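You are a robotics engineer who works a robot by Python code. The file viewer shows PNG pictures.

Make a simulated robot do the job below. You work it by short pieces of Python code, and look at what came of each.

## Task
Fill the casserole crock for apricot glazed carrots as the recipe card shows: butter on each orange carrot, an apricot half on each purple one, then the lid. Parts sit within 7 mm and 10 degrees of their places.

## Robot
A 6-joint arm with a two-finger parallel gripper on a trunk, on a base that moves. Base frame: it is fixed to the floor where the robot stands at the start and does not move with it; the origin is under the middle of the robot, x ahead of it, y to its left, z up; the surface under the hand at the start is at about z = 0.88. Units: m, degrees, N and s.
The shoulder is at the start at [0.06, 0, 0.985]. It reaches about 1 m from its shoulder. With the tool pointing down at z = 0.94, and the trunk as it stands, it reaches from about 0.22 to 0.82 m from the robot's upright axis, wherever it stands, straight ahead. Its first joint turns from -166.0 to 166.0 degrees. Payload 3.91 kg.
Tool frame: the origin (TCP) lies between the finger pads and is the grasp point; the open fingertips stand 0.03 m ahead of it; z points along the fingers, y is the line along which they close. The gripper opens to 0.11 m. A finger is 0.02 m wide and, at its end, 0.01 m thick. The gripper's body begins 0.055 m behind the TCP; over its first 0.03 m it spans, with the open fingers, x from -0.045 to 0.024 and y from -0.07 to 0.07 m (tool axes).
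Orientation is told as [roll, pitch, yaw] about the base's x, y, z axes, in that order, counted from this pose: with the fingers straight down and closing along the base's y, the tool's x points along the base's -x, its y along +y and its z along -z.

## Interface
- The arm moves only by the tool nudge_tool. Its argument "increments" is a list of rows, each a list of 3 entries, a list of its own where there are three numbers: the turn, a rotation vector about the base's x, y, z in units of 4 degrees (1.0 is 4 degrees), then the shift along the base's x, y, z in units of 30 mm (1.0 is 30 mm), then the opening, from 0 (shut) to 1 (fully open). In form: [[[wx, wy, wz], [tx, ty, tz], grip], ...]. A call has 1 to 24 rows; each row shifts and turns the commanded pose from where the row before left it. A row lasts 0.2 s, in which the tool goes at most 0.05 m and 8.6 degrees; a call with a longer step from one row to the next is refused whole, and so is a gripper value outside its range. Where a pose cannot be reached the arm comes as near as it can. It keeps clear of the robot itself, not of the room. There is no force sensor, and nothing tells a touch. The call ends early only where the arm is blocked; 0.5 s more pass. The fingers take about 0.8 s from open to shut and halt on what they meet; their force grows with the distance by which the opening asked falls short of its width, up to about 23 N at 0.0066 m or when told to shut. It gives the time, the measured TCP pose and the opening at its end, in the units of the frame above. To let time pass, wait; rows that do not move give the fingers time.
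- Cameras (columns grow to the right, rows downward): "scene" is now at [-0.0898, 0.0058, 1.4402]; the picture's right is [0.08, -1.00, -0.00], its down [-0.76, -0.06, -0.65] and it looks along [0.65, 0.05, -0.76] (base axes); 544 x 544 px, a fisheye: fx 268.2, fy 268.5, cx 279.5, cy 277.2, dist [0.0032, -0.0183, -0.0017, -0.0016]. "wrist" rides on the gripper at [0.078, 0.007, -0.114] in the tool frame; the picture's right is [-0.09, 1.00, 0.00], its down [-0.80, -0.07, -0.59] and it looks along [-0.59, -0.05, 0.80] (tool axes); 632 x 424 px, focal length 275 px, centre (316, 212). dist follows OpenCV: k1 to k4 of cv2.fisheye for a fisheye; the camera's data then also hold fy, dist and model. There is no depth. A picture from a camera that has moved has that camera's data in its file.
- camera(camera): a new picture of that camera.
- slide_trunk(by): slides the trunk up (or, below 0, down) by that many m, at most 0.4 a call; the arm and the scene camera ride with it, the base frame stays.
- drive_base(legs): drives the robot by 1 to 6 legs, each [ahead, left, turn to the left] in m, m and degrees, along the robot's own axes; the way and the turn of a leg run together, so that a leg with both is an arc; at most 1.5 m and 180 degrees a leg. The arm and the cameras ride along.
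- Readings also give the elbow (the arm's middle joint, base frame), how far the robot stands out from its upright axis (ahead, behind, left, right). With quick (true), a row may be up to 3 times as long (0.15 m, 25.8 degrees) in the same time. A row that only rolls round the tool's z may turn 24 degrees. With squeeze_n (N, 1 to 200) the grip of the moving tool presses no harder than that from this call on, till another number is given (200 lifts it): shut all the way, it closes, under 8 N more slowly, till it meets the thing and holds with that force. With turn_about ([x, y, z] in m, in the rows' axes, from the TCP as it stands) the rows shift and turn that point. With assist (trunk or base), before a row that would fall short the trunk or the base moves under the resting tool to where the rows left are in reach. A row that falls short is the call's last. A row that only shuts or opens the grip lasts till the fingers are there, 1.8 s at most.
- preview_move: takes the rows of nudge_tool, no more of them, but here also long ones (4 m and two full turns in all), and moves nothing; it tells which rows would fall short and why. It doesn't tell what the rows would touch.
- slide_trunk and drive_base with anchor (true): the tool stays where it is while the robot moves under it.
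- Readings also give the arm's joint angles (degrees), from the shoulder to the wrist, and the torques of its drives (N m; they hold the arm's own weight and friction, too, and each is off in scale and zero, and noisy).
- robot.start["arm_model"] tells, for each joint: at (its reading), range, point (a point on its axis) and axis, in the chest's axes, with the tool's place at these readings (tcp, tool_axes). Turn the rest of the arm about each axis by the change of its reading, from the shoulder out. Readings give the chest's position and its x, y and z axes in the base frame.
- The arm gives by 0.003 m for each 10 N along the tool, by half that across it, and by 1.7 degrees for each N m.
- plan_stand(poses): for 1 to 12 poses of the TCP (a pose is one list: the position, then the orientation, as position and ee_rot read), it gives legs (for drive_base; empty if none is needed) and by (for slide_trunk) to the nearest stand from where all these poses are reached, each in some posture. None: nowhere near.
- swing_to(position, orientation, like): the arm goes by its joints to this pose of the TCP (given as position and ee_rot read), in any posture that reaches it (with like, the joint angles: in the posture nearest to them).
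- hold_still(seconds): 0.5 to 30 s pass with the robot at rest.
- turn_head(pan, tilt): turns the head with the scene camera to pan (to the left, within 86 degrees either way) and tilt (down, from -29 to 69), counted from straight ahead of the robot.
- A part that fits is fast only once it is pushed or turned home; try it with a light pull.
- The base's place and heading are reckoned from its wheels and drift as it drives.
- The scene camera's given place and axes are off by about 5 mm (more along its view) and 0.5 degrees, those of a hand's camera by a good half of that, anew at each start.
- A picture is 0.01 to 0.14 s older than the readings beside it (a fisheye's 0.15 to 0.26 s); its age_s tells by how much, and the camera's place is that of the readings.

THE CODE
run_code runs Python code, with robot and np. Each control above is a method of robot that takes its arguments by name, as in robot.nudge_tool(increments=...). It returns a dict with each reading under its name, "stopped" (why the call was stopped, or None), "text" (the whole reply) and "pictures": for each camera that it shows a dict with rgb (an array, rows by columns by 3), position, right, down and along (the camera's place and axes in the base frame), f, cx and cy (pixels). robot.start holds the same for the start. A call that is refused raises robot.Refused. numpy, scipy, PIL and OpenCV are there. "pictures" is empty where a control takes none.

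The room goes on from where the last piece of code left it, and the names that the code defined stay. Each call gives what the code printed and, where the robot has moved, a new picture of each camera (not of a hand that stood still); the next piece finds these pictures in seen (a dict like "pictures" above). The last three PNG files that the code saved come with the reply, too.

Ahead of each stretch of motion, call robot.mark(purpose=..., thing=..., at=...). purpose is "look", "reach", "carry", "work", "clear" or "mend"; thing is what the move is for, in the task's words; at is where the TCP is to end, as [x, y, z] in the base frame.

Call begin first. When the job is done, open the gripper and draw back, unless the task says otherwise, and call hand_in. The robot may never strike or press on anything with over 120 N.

Request:
begin()

```text
The code runs in /workdir/runs/start0.
time: 0.0
position: [0.4032, -0.1727, 1.2211]
ee_rot: [0.0, 0.1, 0.1]
gripper_width: 0.1101
joint angles: [17.0, 8.6, 0.0, 72.2, 0.0, 99.3, -17.0]
joint torques: [0.66, -9.65, -0.51, -9.68, -1.09, 0.06, -0.12]
elbow: [0.0725, -0.0045, 1.4172]
trunk travel left (down, up): [-0.4, 0.14]
robot x, y, heading: [-0.001, 0.001, 0.1]
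stands out: [0.465, 0.28, 0.28, 0.28]
chest position: [0.0019, 0.0002, 0.9842]
chest axes: [[1.0, 0.0, -0.0003], [0.0, 1.0, 0.0003], [0.0003, -0.0003, 1.0]]
head pan, tilt: [4.5, 49.3]
at 0 s; pictures: scene, wrist
```

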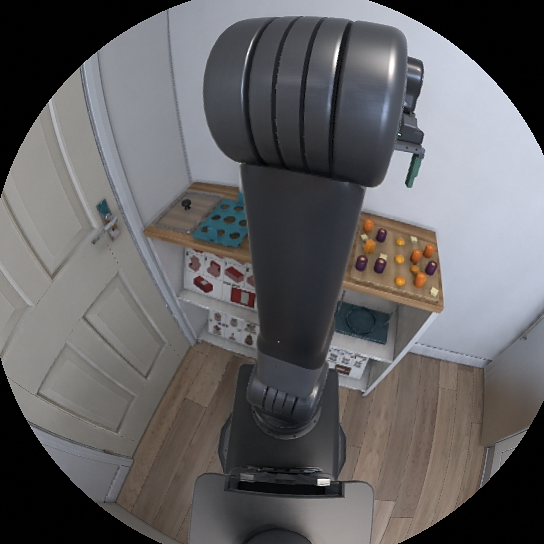

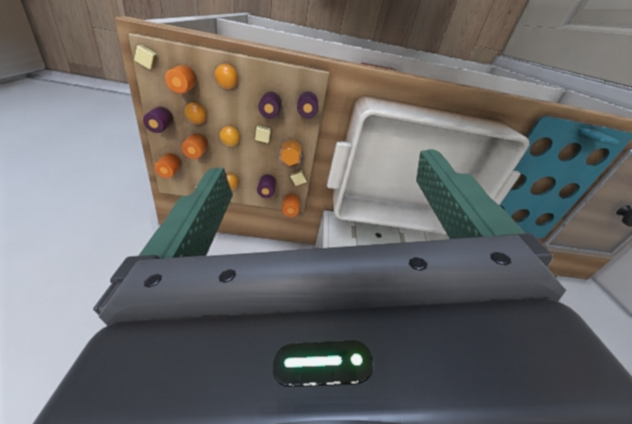

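```python
from PIL import Image
import cv2, json
print(robot.start.keys())
for k,v in robot.start.items():
    if k not in ('pictures',): print(k, v)
P=robot.start['pictures']
for k,p in P.items():
    print(k,{a:b for a,b in p.items() if a!='rgb'})
def up(rgb,box,s,name):
    im=Image.fromarray(rgb).crop(box); im=im.resize((int(im.width*s),int(im.height*s)),Image.LANCZOS); im.save(name)
up(P['scene']['rgb'],(130,150,470,410),4,'a.png')
up(P['wrist']['rgb'],(100,0,632,300),3,'b.png')
```

```text
dict_keys(['stopped', 'text', 'time', 'position', 'ee_rot', 'gripper_width', 'joint angles', 'joint torques', 'elbow', 'trunk travel left (down, up)', 'robot x, y, heading', 'stands out', 'chest position', 'chest axes', 'head pan, tilt', 'pictures', 'arm_model'])
stopped None
text time: 0.0
position: [0.4032, -0.1727, 1.2211]
ee_rot: [0.0, 0.1, 0.1]
gripper_width: 0.1101
joint angles: [17.0, 8.6, 0.0, 72.2, 0.0, 99.3, -17.0]
joint torques: [0.66, -9.65, -0.51, -9.68, -1.09, 0.06, -0.12]
elbow: [0.0725, -0.0045, 1.4172]
trunk travel left (down, up): [-0.4, 0.14]
robot x, y, heading: [-0.001, 0.001, 0.1]
stands out: [0.465, 0.28, 0.28, 0.28]
chest position: [0.0019, 0.0002, 0.9842]
chest axes: [[1.0, 0.0, -0.0003], [0.0, 1.0, 0.0003], [0.0003, -0.0003, 1.0]]
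head pan, tilt: [4.5, 49.3]
time 0.0
position [0.4032, -0.1727, 1.2211]
ee_rot [0.0, 0.1, 0.1]
gripper_width 0.1101
joint angles [17.0, 8.6, 0.0, 72.2, 0.0, 99.3, -17.0]
joint torques [0.66, -9.65, -0.51, -9.68, -1.09, 0.06, -0.12]
elbow [0.0725, -0.0045, 1.4172]
trunk travel left (down, up) [-0.4, 0.14]
robot x, y, heading [-0.001, 0.001, 0.1]
stands out [0.465, 0.28, 0.28, 0.28]
chest position [0.0019, 0.0002, 0.9842]
chest axes [[1.0, 0.0, -0.0003], [0.0, 1.0, 0.0003], [0.0003, -0.0003, 1.0]]
head pan, tilt [4.5, 49.3]
arm_model {'at': [17.01, 8.56, 0.0, 72.18, 0.0, 99.26, -17.01], 'range': [[-164.0, 164.0], [-84.0, 118.0], [0.0, 0.0], [2.0, 152.0], [-164.0, 164.0], [-115.0, 115.0], [-172.0, 172.0]], 'point': [[0.0597, 0.0003, -0.1799], [0.0597, 0.0003, 0.0001], [0.078, -0.0052, 0.1277], [0.0734, -0.0038, 0.4328], [0.1899, -0.0394, 0.402], [0.4019, -0.1723, 0.4415], [0.4019, -0.1723, 0.3715]], 'axis': [[0.0003, -0.0003, -1.0], [0.2925, 0.9563, -0.0002], [0.0, 0.0, 0.0], [0.2925, 0.9563, -0.0002], [0.9438, -0.2886, 0.1613], [0.2925, 0.9563, -0.0003], [0.0003, -0.0004, -1.0]], 'slides': [False, False, False, False, False, False, False], 'tcp': [0.4019, -0.1724, 0.2365], 'tool_axes': [[-1.0, -0.0001, -0.0003], [-0.0001, 1.0, -0.0004], [0.0003, -0.0004, -1.0]]}
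scene {'position': array([-0.0898,  0.0058,  1.4402]), 'right': array([ 7.880e-02, -9.969e-01, -4.000e-04]), 'down': array([-0.7563, -0.0596, -0.6515]), 'along': array([ 0.6495,  0.0516, -0.7586]), 'f': 268.2, 'cx': 279.5, 'cy': 277.2, 'fy': 268.5, 'dist': array([ 0.0032, -0.0183, -0.0017, -0.0016]), 'model': 'fisheye', 'age_s': 0.168}
wrist {'position': array([ 0.3248, -0.1665,  1.3333]), 'right': array([0.0876, 0.9961, 0.001 ]), 'down': array([ 0.8021, -0.071 ,  0.593 ]), 'along': array([ 0.5907, -0.0512, -0.8052]), 'f': 275.3, 'cx': 316.0, 'cy': 212.0, 'age_s': 0.128}
at 0 s; pictures: a.png, b.png
```

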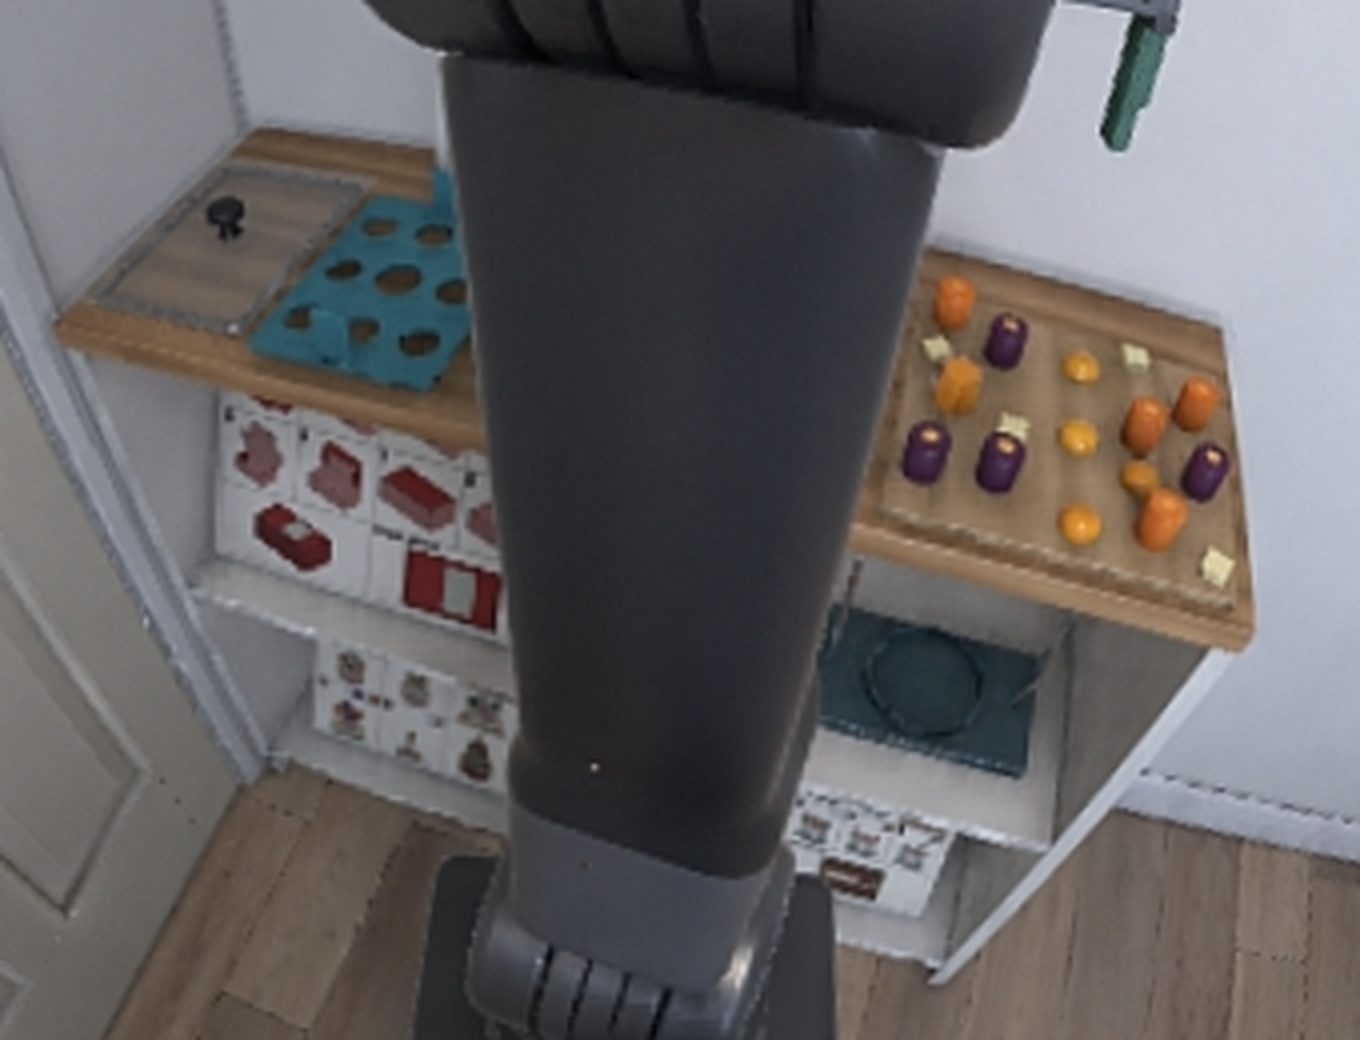

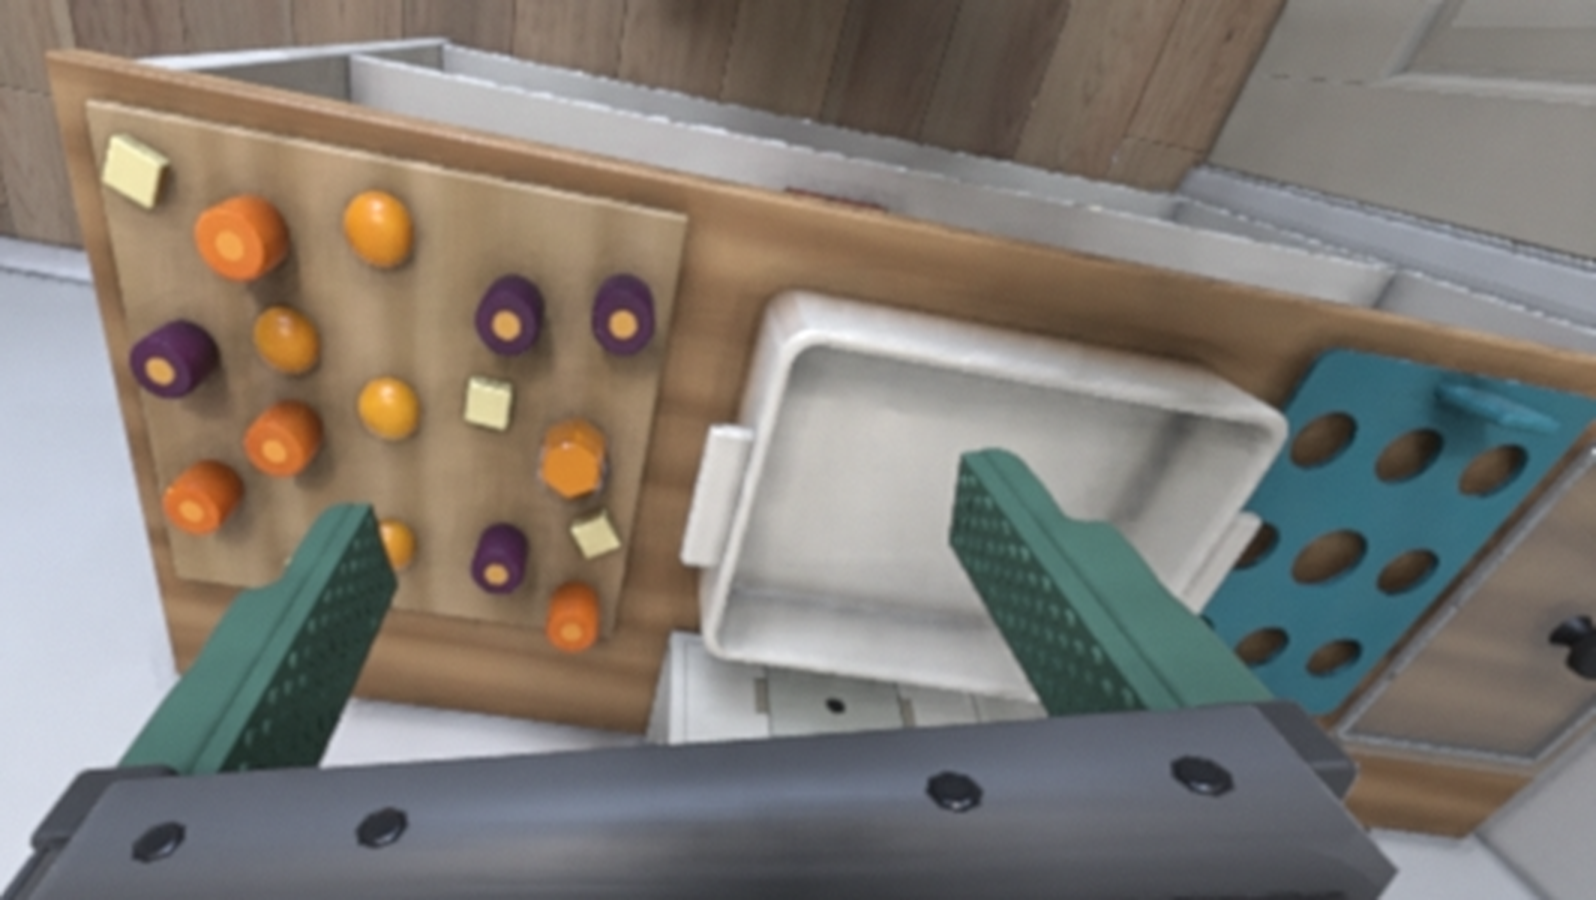

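```python
def proj(p,X):
    X=np.asarray(X,float); d=X-p['position']
    x=d@p['right']; y=d@p['down']; z=d@p['along']
    if p.get('model')=='fisheye':
        r=np.hypot(x,y); th=np.arctan2(r,z); k=p['dist']
        td=th*(1+k[0]*th**2+k[1]*th**4+k[2]*th**6+k[3]*th**8)
        s=td/np.maximum(r,1e-9)
        return np.stack([p['cx']+p['f']*x*s,p['cy']+p['fy']*y*s],-1)
    z=np.where(z>1e-4,z,1e-4)
    return np.stack([p['cx']+p['f']*x/z,p['cy']+p['f']*y/z],-1)
def ray(p,uv):
    u,v=uv
    if p.get('model')=='fisheye':
        a=(u-p['cx'])/p['f']; b=(v-p['cy'])/p['fy']; td=np.hypot(a,b); k=p['dist']; th=td
        for _ in range(30):
            th=td/(1+k[0]*th**2+k[1]*th**4+k[2]*th**6+k[3]*th**8)
        d=np.array([a/td*np.sin(th),b/td*np.sin(th),np.cos(th)])
    else:
        d=np.array([(u-p['cx'])/p['f'],(v-p['cy'])/p['f'],1])
    d=d[0]*p['right']+d[1]*p['down']+d[2]*p['along']
    return d/np.linalg.norm(d)
def onz(p,uv,z):
    d=ray(p,uv); return p['position']+d*(z-p['position'][2])/d[2]
def tri(obs):
    A=np.zeros((3,3)); b=np.zeros(3)
    for p,uv in obs:
        d=ray(p,uv); M=np.eye(3)-np.outer(d,d); A+=M; b+=M@p['position']
    X=np.linalg.solve(A,b)
    return X,[np.round(proj(p,X)-uv,1) for p,uv in obs]
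def ortho(p,z,xr,yr,res=0.001,name=None,grid=0.05):
    # up = +x, left = +y
    xs=np.arange(xr[1],xr[0],-res); ys=np.arange(yr[1],yr[0],-res)
    Y,X=np.meshgrid(ys,xs); uv=proj(p,np.stack([X,Y,np.full_like(X,z)],-1)).astype(np.float32)
    im=cv2.remap(p['rgb'],uv[...,0],uv[...,1],cv2.INTER_CUBIC)
    if grid:
        ov=im.copy()
        for x in np.arange(np.ceil(xr[0]/grid)*grid,xr[1],grid):
            r=int(round((xr[1]-x)/res)); cv2.line(ov,(0,r),(im.shape[1],r),(255,255,255),1); 
        for y in np.arange(np.ceil(yr[0]/grid)*grid,yr[1],grid):
            c=int(round((yr[1]-y)/res)); cv2.line(ov,(c,0),(c,im.shape[0]),(255,255,255),1); 
        im=cv2.addWeighted(im,0.75,ov,0.25,0)
        for x in np.arange(np.ceil(xr[0]/grid)*grid,xr[1],grid):
            r=int(round((xr[1]-x)/res)); cv2.putText(im,'%.2f'%x,(2,r-2),0,0.4,(255,0,0),1)
        for y in np.arange(np.ceil(yr[0]/grid)*grid,yr[1],grid):
            c=int(round((yr[1]-y)/res)); cv2.putText(im,'%.2f'%y,(c+2,12),0,0.4,(255,0,0),1)
    if name: Image.fromarray(im).save(name)
    return im
S0=P['scene'];W0=P['wrist']
ortho(S0,0.88,(0.2,0.9),(-0.6,0.7),0.001,'a.png')
ortho(W0,0.88,(0.2,0.9),(-0.6,0.7),0.001,'b.png')
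for nm,a,b in [('corner',(130+1253/4,150+632/4),(100+48/3,50/3)),('butter',(130+1217/4,150+565/4),(100+134/3,172/3)),('pur',(130+929/4,150+437/4),(100+623/3,324/3)),('knob',(130+226/4,150+208/4),(100+1590/3,655/3)),('boardc',(130+1233/4,150+603/4),(100+86/3,100/3))]:
    print(nm,tri([(S0,a),(W0,b)]))
```

```text
corner (array([ 0.30968757, -0.43111806,  0.88232448]), [array([ 0.5, -0.1]), array([1.3, 0.1])])
butter (array([ 0.35792781, -0.40690767,  0.89637006]), [array([ 0.5, -0. ]), array([1.3, 0.1])])
pur (array([ 0.44003334, -0.18706653,  0.91938815]), [array([0.5, 0.2]), array([0.9, 0.3])])
knob (array([0.70921797, 0.42044354, 0.90727142]), [array([0.2, 0.4]), array([1. , 0.8])])
boardc (array([ 0.3293794 , -0.41724173,  0.88993023]), [array([ 1. , -0.1]), array([2.7, 0.2])])
at 0 s; pictures: a.png, b.png
```

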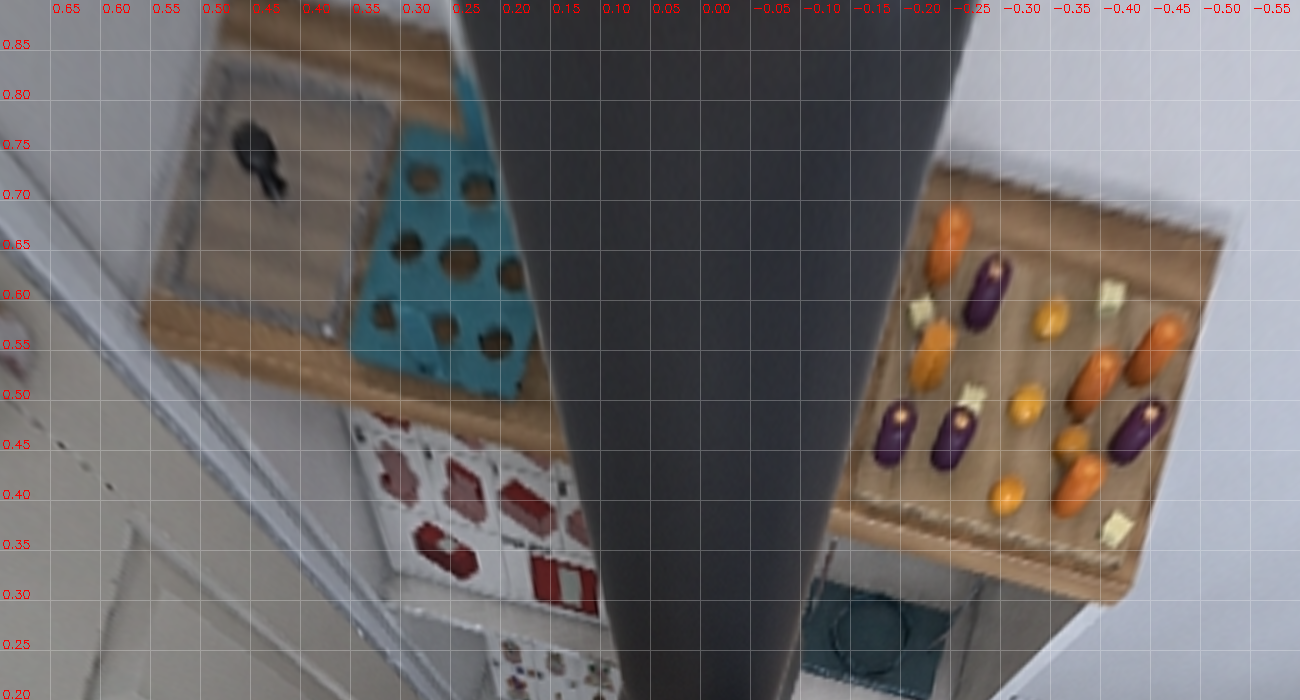

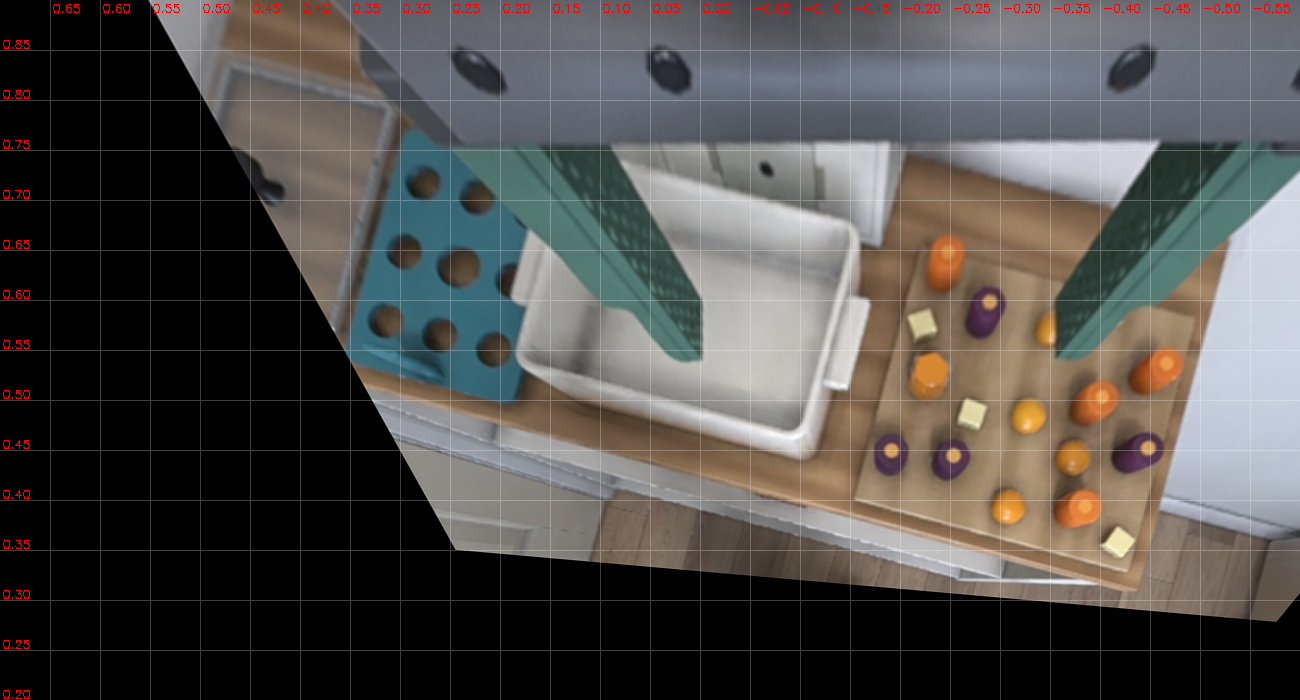

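```python
from scipy.spatial.transform import Rotation as Rot, Slerp
R0=np.diag([-1.,1,-1])
def rot(rpy): return Rot.from_euler('xyz',rpy,degrees=True)
last=dict(robot.start)
cmd={'p':np.array(last['position']),'r':rot(last['ee_rot']),'g':1.0}
def make_rows(wps,v=0.04,w=7.0,blend=0.03,start=None,ease=True):
    """wps: list of (pos, rpy or Rot or None, grip or None). smooth path through them"""
    st=start or cmd
    ps=[np.array(st['p'],float)]; rs=[st['r']]; gs=[st['g']]; vs=[]
    for wp in wps:
        p,r,g=wp[:3]
        ps.append(np.array(p,float)); rs.append(rs[-1] if r is None else (r if isinstance(r,Rot) else rot(r))); gs.append(gs[-1] if g is None else g)
        vs.append(wp[3] if len(wp)>3 else v)
    T=[0]
    for i in range(len(wps)):
        T.append(T[-1]+max(np.linalg.norm(ps[i+1]-ps[i])/vs[i],np.degrees((rs[i+1]*rs[i].inv()).magnitude())/w,0.3))
    T=np.array(T); tot=T[-1]
    n=int(np.ceil(tot+(1.0 if ease else 0)-1e-6)); n=max(n,1)
    sl=Slerp(T,Rot.concatenate(rs)); PS=np.array(ps)
    # moving average over one row length rounds corners and eases both ends
    out=[]
    for k in range(1,n+1):
        if ease and n>1:
            sc=tot/(n-1); tt=np.clip((k-1+np.linspace(0,1,21))*sc-0.0*sc-0*sc,0,tot)
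            tt=np.clip((k-1+np.linspace(0,1,21))*sc,0,tot)
        else: tt=np.array([tot*k/n])
        p=np.stack([np.interp(tt,T,PS[:,j]) for j in range(3)],-1).mean(0)
        tm=min(tt.mean(),tot)
        out.append((p,sl(tm),float(np.interp(tm,T,gs))))
    rows=[]; pp=ps[0]; rr=rs[0]
    for p,r,g in out:
        rows.append([list(np.degrees((r*rr.inv()).as_rotvec())/4),list((p-pp)/0.03),float(np.clip(g,0,1))]); pp=p; rr=r
    rows=[[[float(a) for a in r[0]],[float(a) for a in r[1]],r[2]] for r in rows]
    return rows,{'p':ps[-1],'r':rs[-1],'g':gs[-1]}
def show(r):
    print('t',r['time'],'pos',r['position'],'rot',r['ee_rot'],'w',r['gripper_width'],'stop',r['stopped'],'J',r['joint angles'])
def go(wps,squeeze=None,**k):
    global last
    rows,end=make_rows(wps,**k)
    for i in range(0,len(rows),24):
        kw={} if squeeze is None else {'squeeze_n':squeeze}
        last=robot.nudge_tool(increments=rows[i:i+24],**kw)
        if last['stopped']:
            show(last); print(last['text'])
            cmd.update(p=np.array(last['position']),r=rot(last['ee_rot']),g=rows[min(i+23,len(rows)-1)][2]); raise RuntimeError('stopped')
    cmd.update(end); show(last); return last
def prev(wps,**k):
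    rows,end=make_rows(wps,**k); print(len(rows)); print(robot.preview_move(increments=rows[:24])['text'])
wp=[([0.56,0.04,1.15],[0,-28,-13.5],1.0)]
prev(wp)
robot.mark(purpose='look',thing='recipe card',at=[0.56,0.04,1.15])
r=go(wp)
print(r['pictures'].keys())
```

```text
8
every row is in reach
t 2.7 pos [0.5587, 0.0409, 1.1502] rot [0.1, -28.0, -13.5] w 0.1101 stop None J [-17.6, 13.8, 0.0, 84.6, -16.7, 58.2, 37.1]
dict_keys([])
at 3 s; pictures: scene, wrist
```

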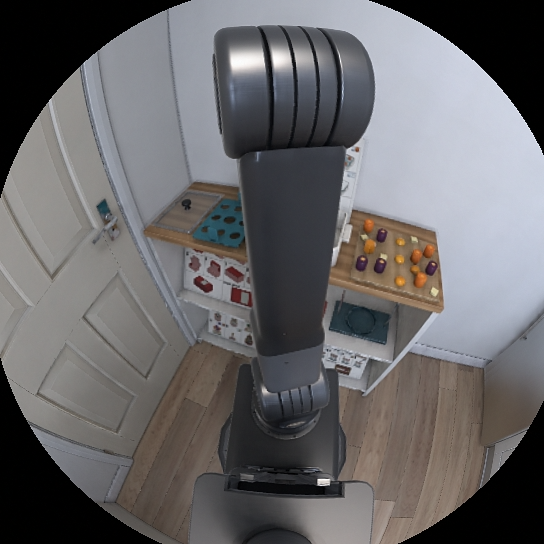

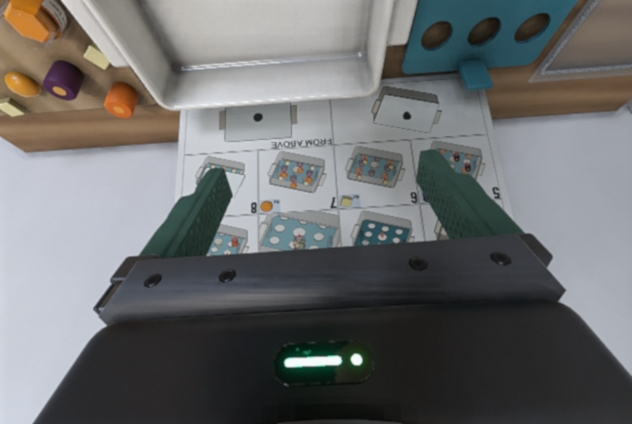

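```python
W1=seen['wrist'];S1=seen['scene']
im=Image.fromarray(W1['rgb']).crop((160,60,530,270)).rotate(180); im.resize((im.width*4,im.height*4),Image.LANCZOS).save('a.png')
up(S1['rgb'],(310,120,400,280),7,'b.png')
print({a:b for a,b in W1.items() if a!='rgb'})
```

```text
{'position': array([0.4418, 0.0759, 1.2125]), 'right': array([0.3111, 0.9495, 0.0415]), 'down': array([ 0.3981, -0.1698,  0.9015]), 'along': array([ 0.863 , -0.2639, -0.4309]), 'f': 275.3, 'cx': 316.0, 'cy': 212.0, 'age_s': 0.117}
at 3 s; pictures: a.png, b.png
```

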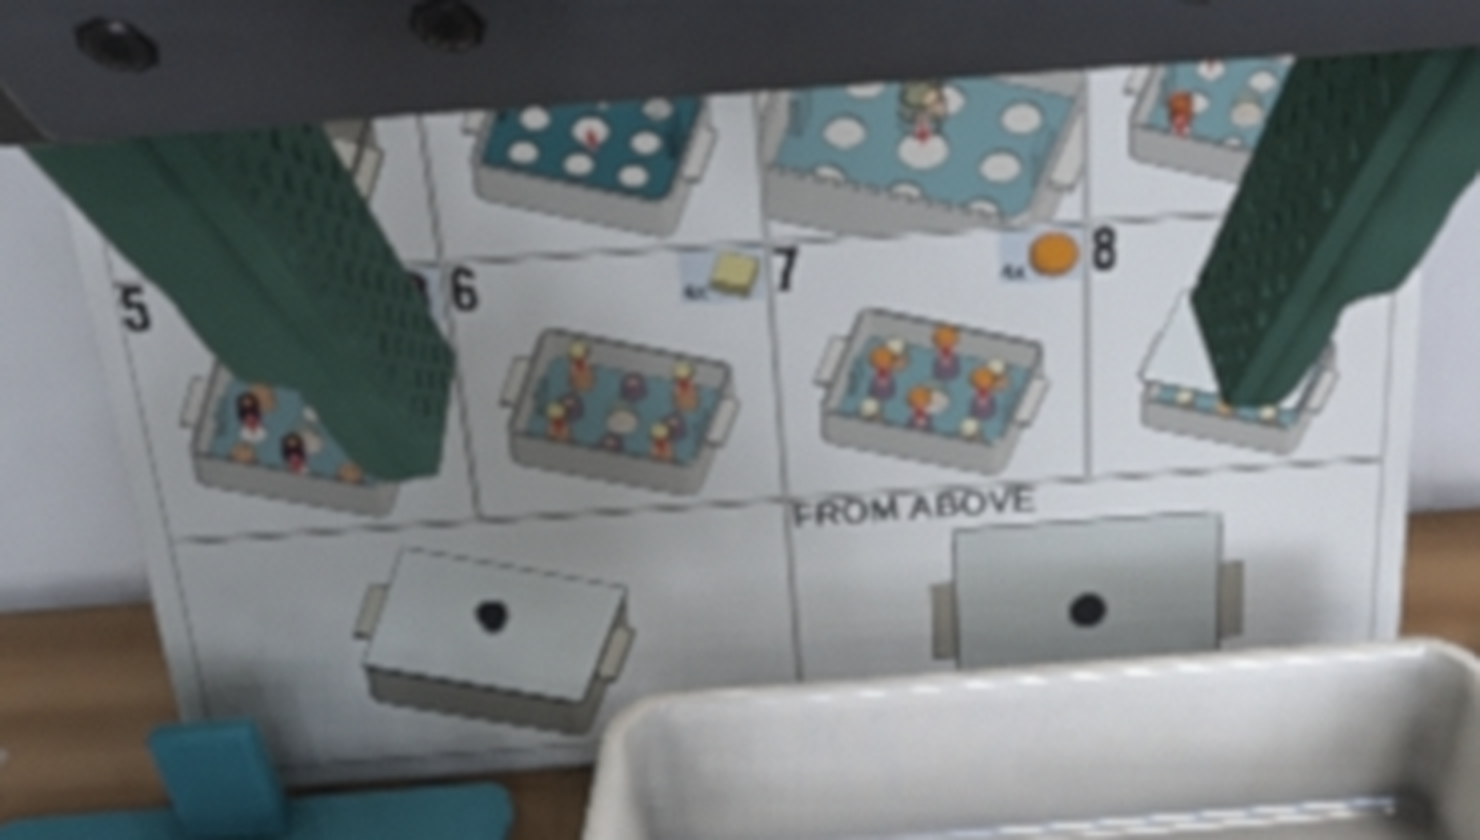

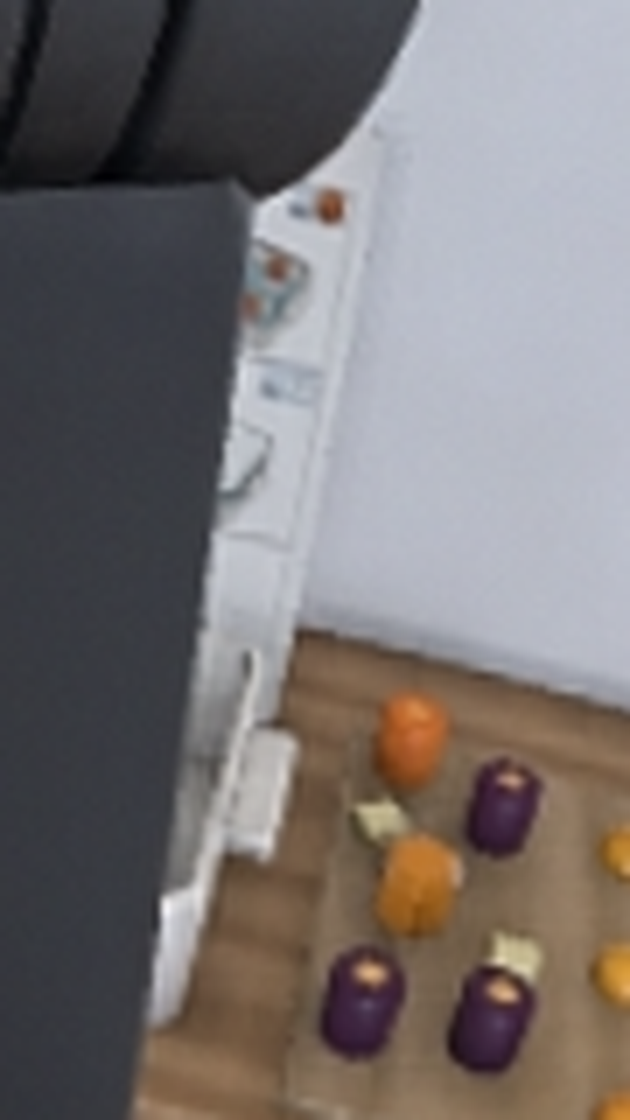

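```python
wp=[([0.61,0.03,1.19],[0,-60,-13.5],1.0)]
prev(wp)
robot.mark(purpose='look',thing='recipe card',at=[0.61,0.03,1.19])
r=go(wp)
W2=robot.camera(camera='wrist')['pictures']['wrist']
im=Image.fromarray(W2['rgb']).crop((100,0,560,270)).rotate(180); im.resize((int(im.width*3.5),int(im.height*3.5)),Image.LANCZOS).save('a.png')
```

```text
6
every row is in reach
t 4.3 pos [0.6106, 0.0298, 1.1899] rot [0.5, -60.0, -13.8] w 0.1101 stop None J [-14.5, 12.4, 0.0, 99.1, -65.4, 26.4, 78.0]
at 4 s; pictures: scene, wrist, a.png
```

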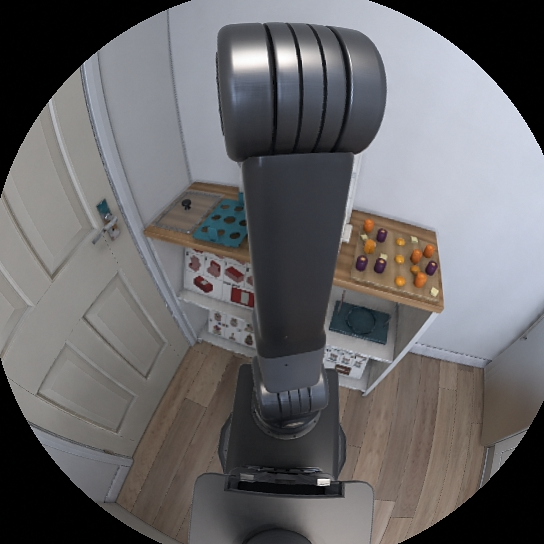

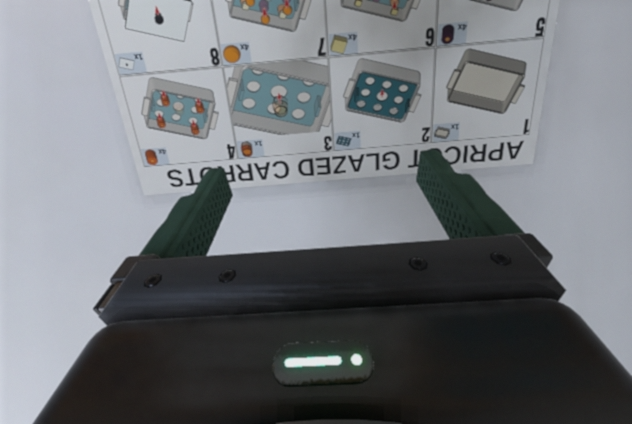

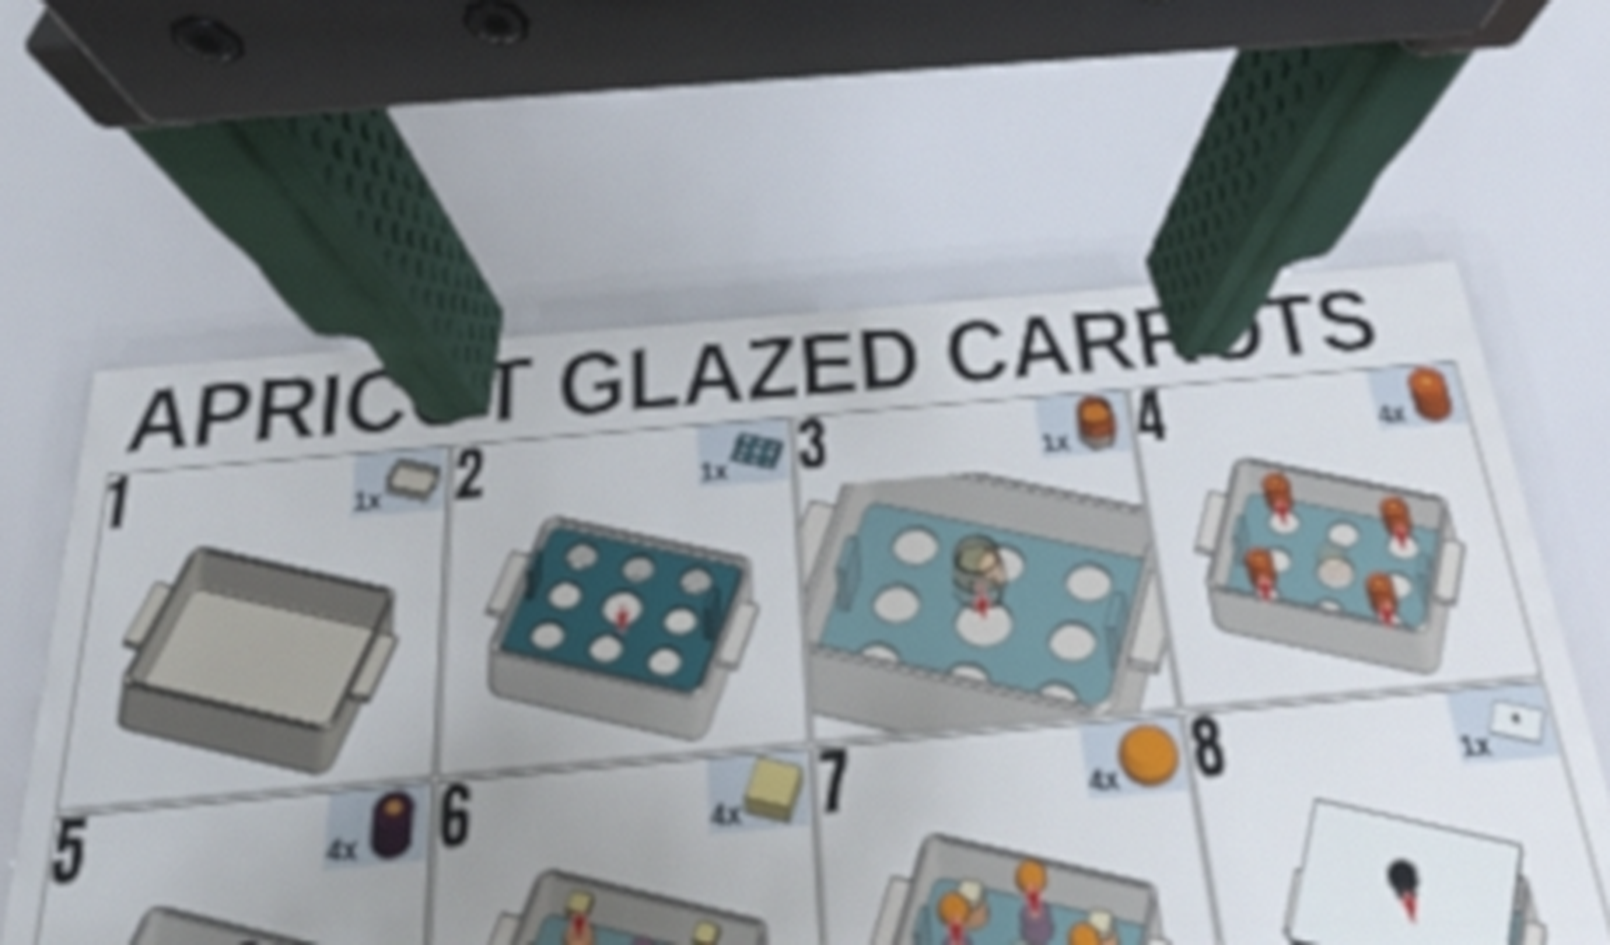

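```python
def crop(p,box,s,name,r180=True):
    im=Image.fromarray(p['rgb'] if isinstance(p,dict) else p).crop(box)
    if r180: im=im.rotate(180)
    im.resize((int(im.width*s),int(im.height*s)),Image.BICUBIC).save(name)
# average a few stills
def still(cam,n=6):
    ps=[robot.camera(camera=cam)['pictures'][cam] for _ in range(n)]
    p=dict(ps[-1]); p['rgb']=np.clip(np.mean([q['rgb'].astype(float) for q in ps],0)+0.5,0,255).astype(np.uint8)
    return p
a=robot.camera(camera='wrist'); b=robot.camera(camera='wrist'); print(a['time'],b['time'],np.abs(a['pictures']['wrist']['rgb'].astype(int)-b['pictures']['wrist']['rgb']).mean())
crop(W2,(130,50,340,175),7,'a.png')
crop(W1,(0,0,150,130),8,'b.png')
crop(W2,(325,40,545,160),7,'c.png')
```

```text
Traceback (most recent call last):
  File "code6", line 11, in <module>
    a=robot.camera(camera='wrist'); b=robot.camera(camera='wrist'); print(a['time'],b['time'],np.abs(a['pictures']['wrist']['rgb'].astype(int)-b['pictures']['wrist']['rgb']).mean())
                                                                          ~^^^^^^^^
KeyError: 'time'
at 4 s; pictures: none, as the robot has not moved
```

```python
print(a.keys(),a['text'],np.abs(a['pictures']['wrist']['rgb'].astype(int)-b['pictures']['wrist']['rgb']).mean())
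crop(W2,(130,50,340,175),7,'a.png')
crop(W1,(0,0,150,130),8,'b.png')
crop(W2,(325,40,545,160),7,'c.png')
```

```text
dict_keys(['stopped', 'text', 'taken', 'pictures']) taken 16.39929892126423
at 4 s; pictures: a.png, b.png, c.png
```

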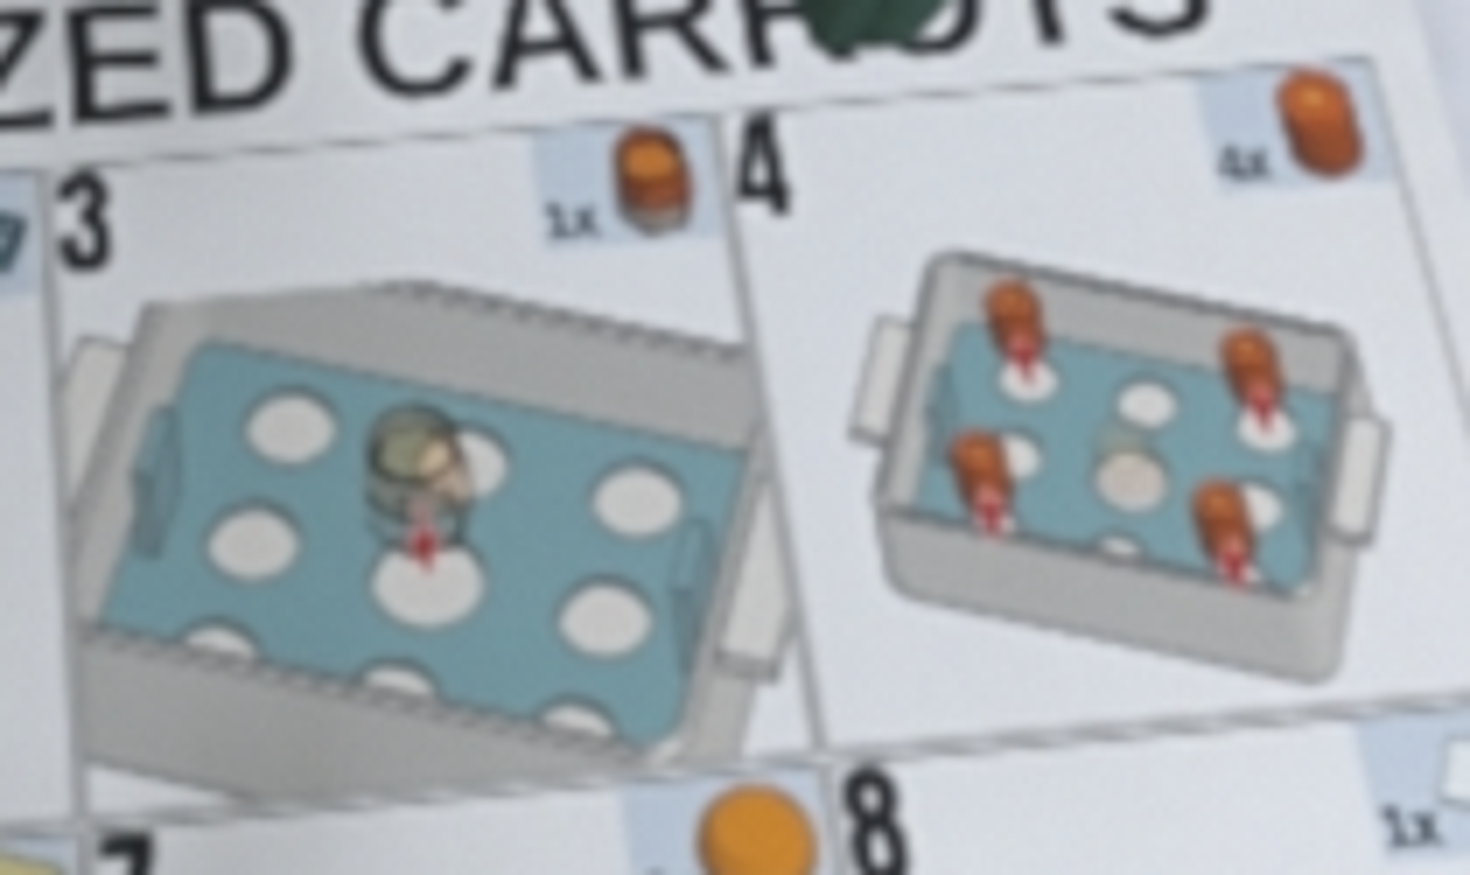

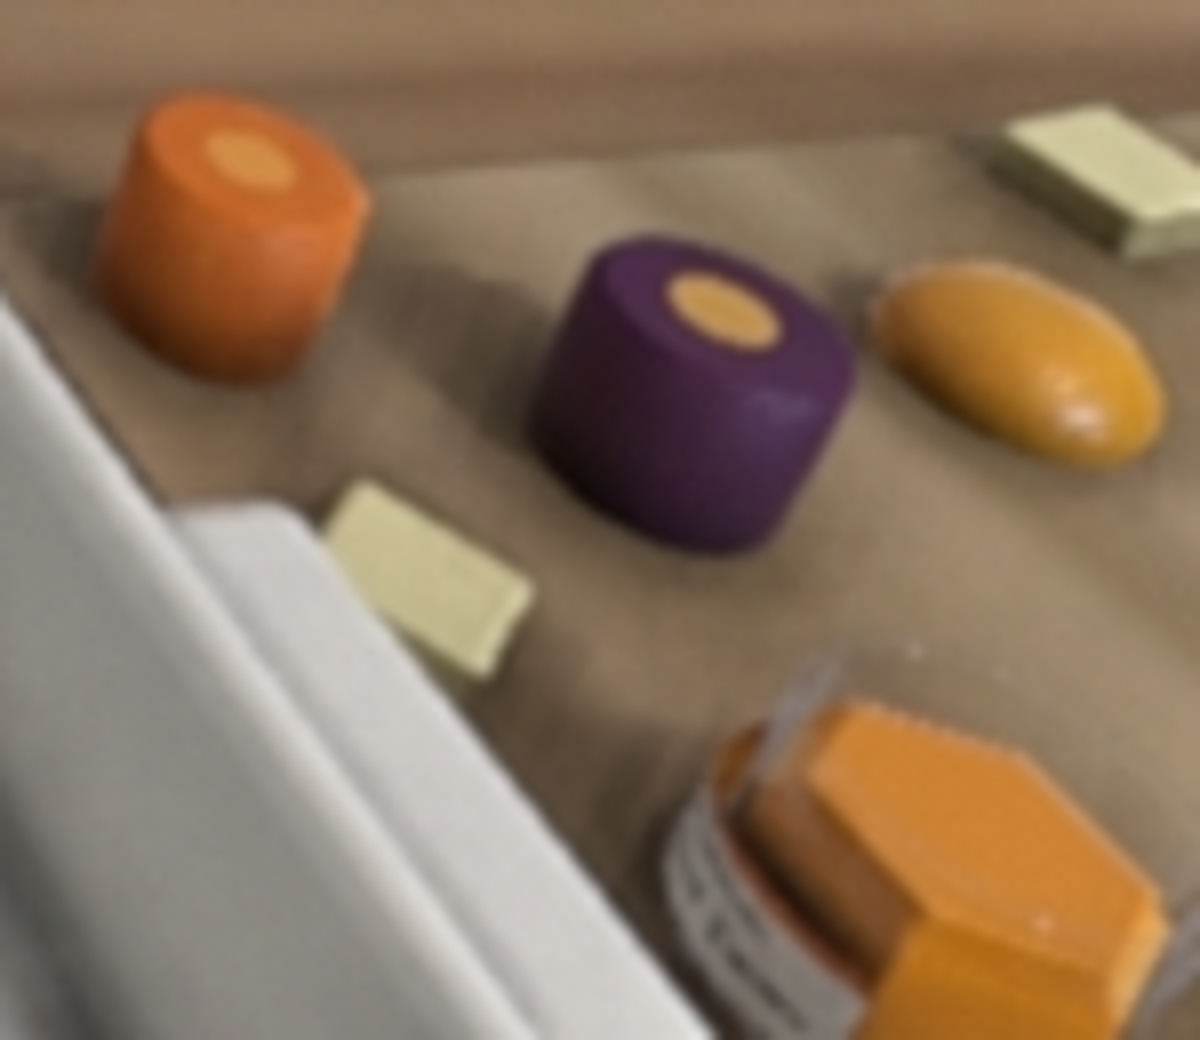

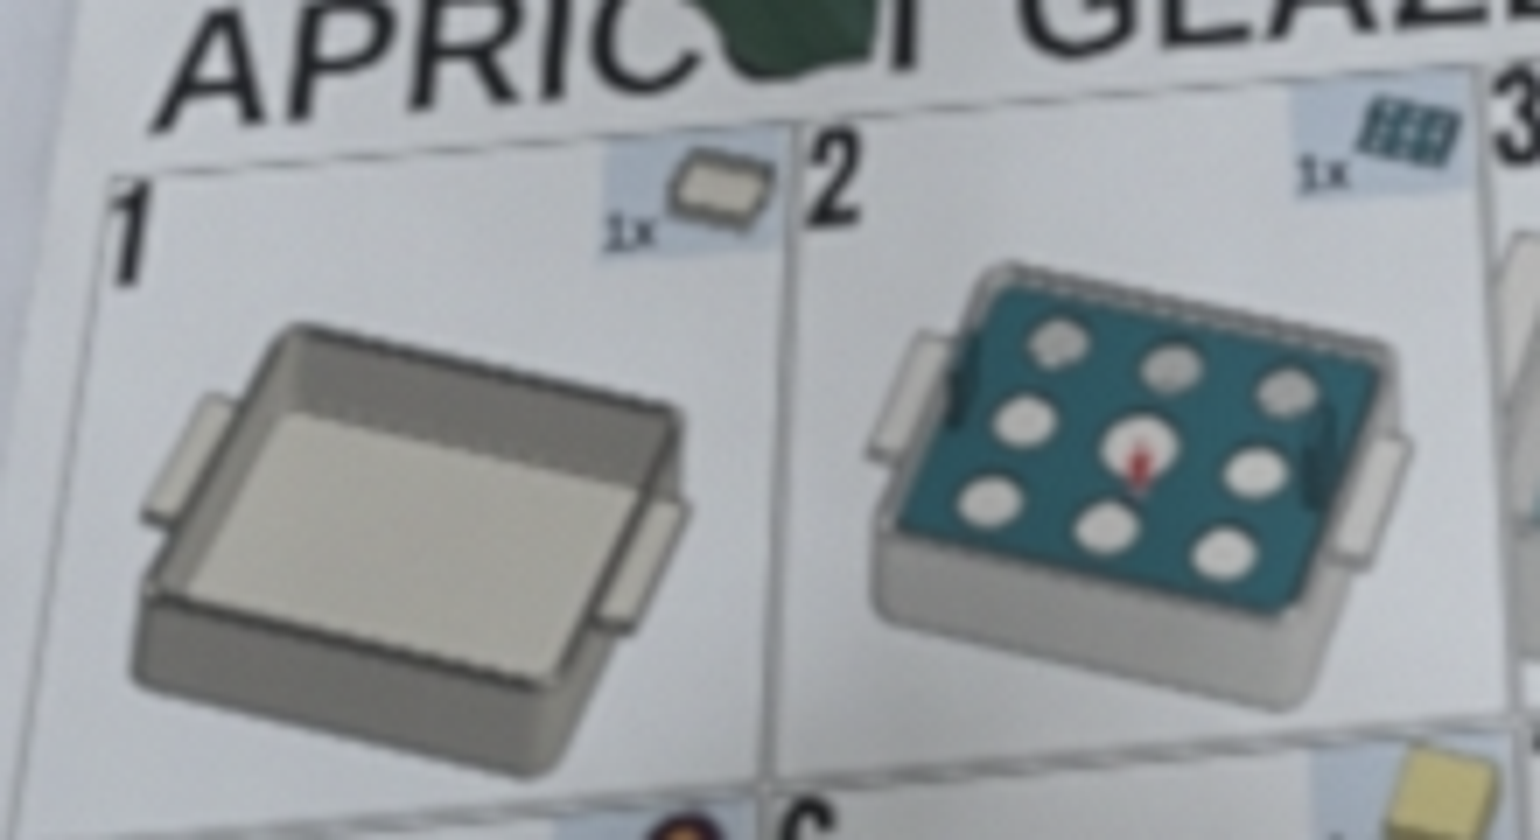

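```python
def zoom(p,box,s,name,step=10,pts=None,lines=None,gain=1.0):
    rgb=p['rgb'] if isinstance(p,dict) else p
    x0,y0,x1,y1=box
    M=np.array([[s,0,-x0*s],[0,s,-y0*s]],float)   # pixel centre u -> (u-x0)*s
    im=cv2.warpAffine(rgb,M,(int((x1-x0)*s),int((y1-y0)*s)),flags=cv2.INTER_CUBIC)
    im=np.clip(im.astype(float)*gain,0,255).astype(np.uint8)
    for u in range(int(np.ceil(x0/step)*step),int(x1),step):
        c=int((u-x0)*s); cv2.line(im,(c,0),(c,8),(255,0,0),1); cv2.putText(im,str(u),(c+2,20),0,0.4,(255,0,0),1)
    for v in range(int(np.ceil(y0/step)*step),int(y1),step):
        c=int((v-y0)*s); cv2.line(im,(0,c),(8,c),(255,0,0),1); cv2.putText(im,str(v),(10,c+4),0,0.4,(255,0,0),1)
    if pts is not None:
        for q in pts:
            c=(int(round((q[0]-x0)*s)),int(round((q[1]-y0)*s))); cv2.drawMarker(im,c,(255,0,255),cv2.MARKER_CROSS,9,1)
    if lines is not None:
        for i,L in enumerate(lines):
            col=[(255,0,255),(0,255,0),(255,0,0),(0,80,255)][i%4]
            cv2.polylines(im,[np.round((np.array(L)-[x0,y0])*s*16).astype(np.int32)],False,col,1,cv2.LINE_AA,4)
    if name: Image.fromarray(im).save(name)
    return im
zoom(W0,(490,100,632,250),8,'a.png')
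zoom(W1,(380,0,632,120),6,'b.png')
zoom(W0,(400,140,570,300),7,'c.png',gain=1.3)
```

```text
at 4 s; pictures: a.png, b.png, c.png
```

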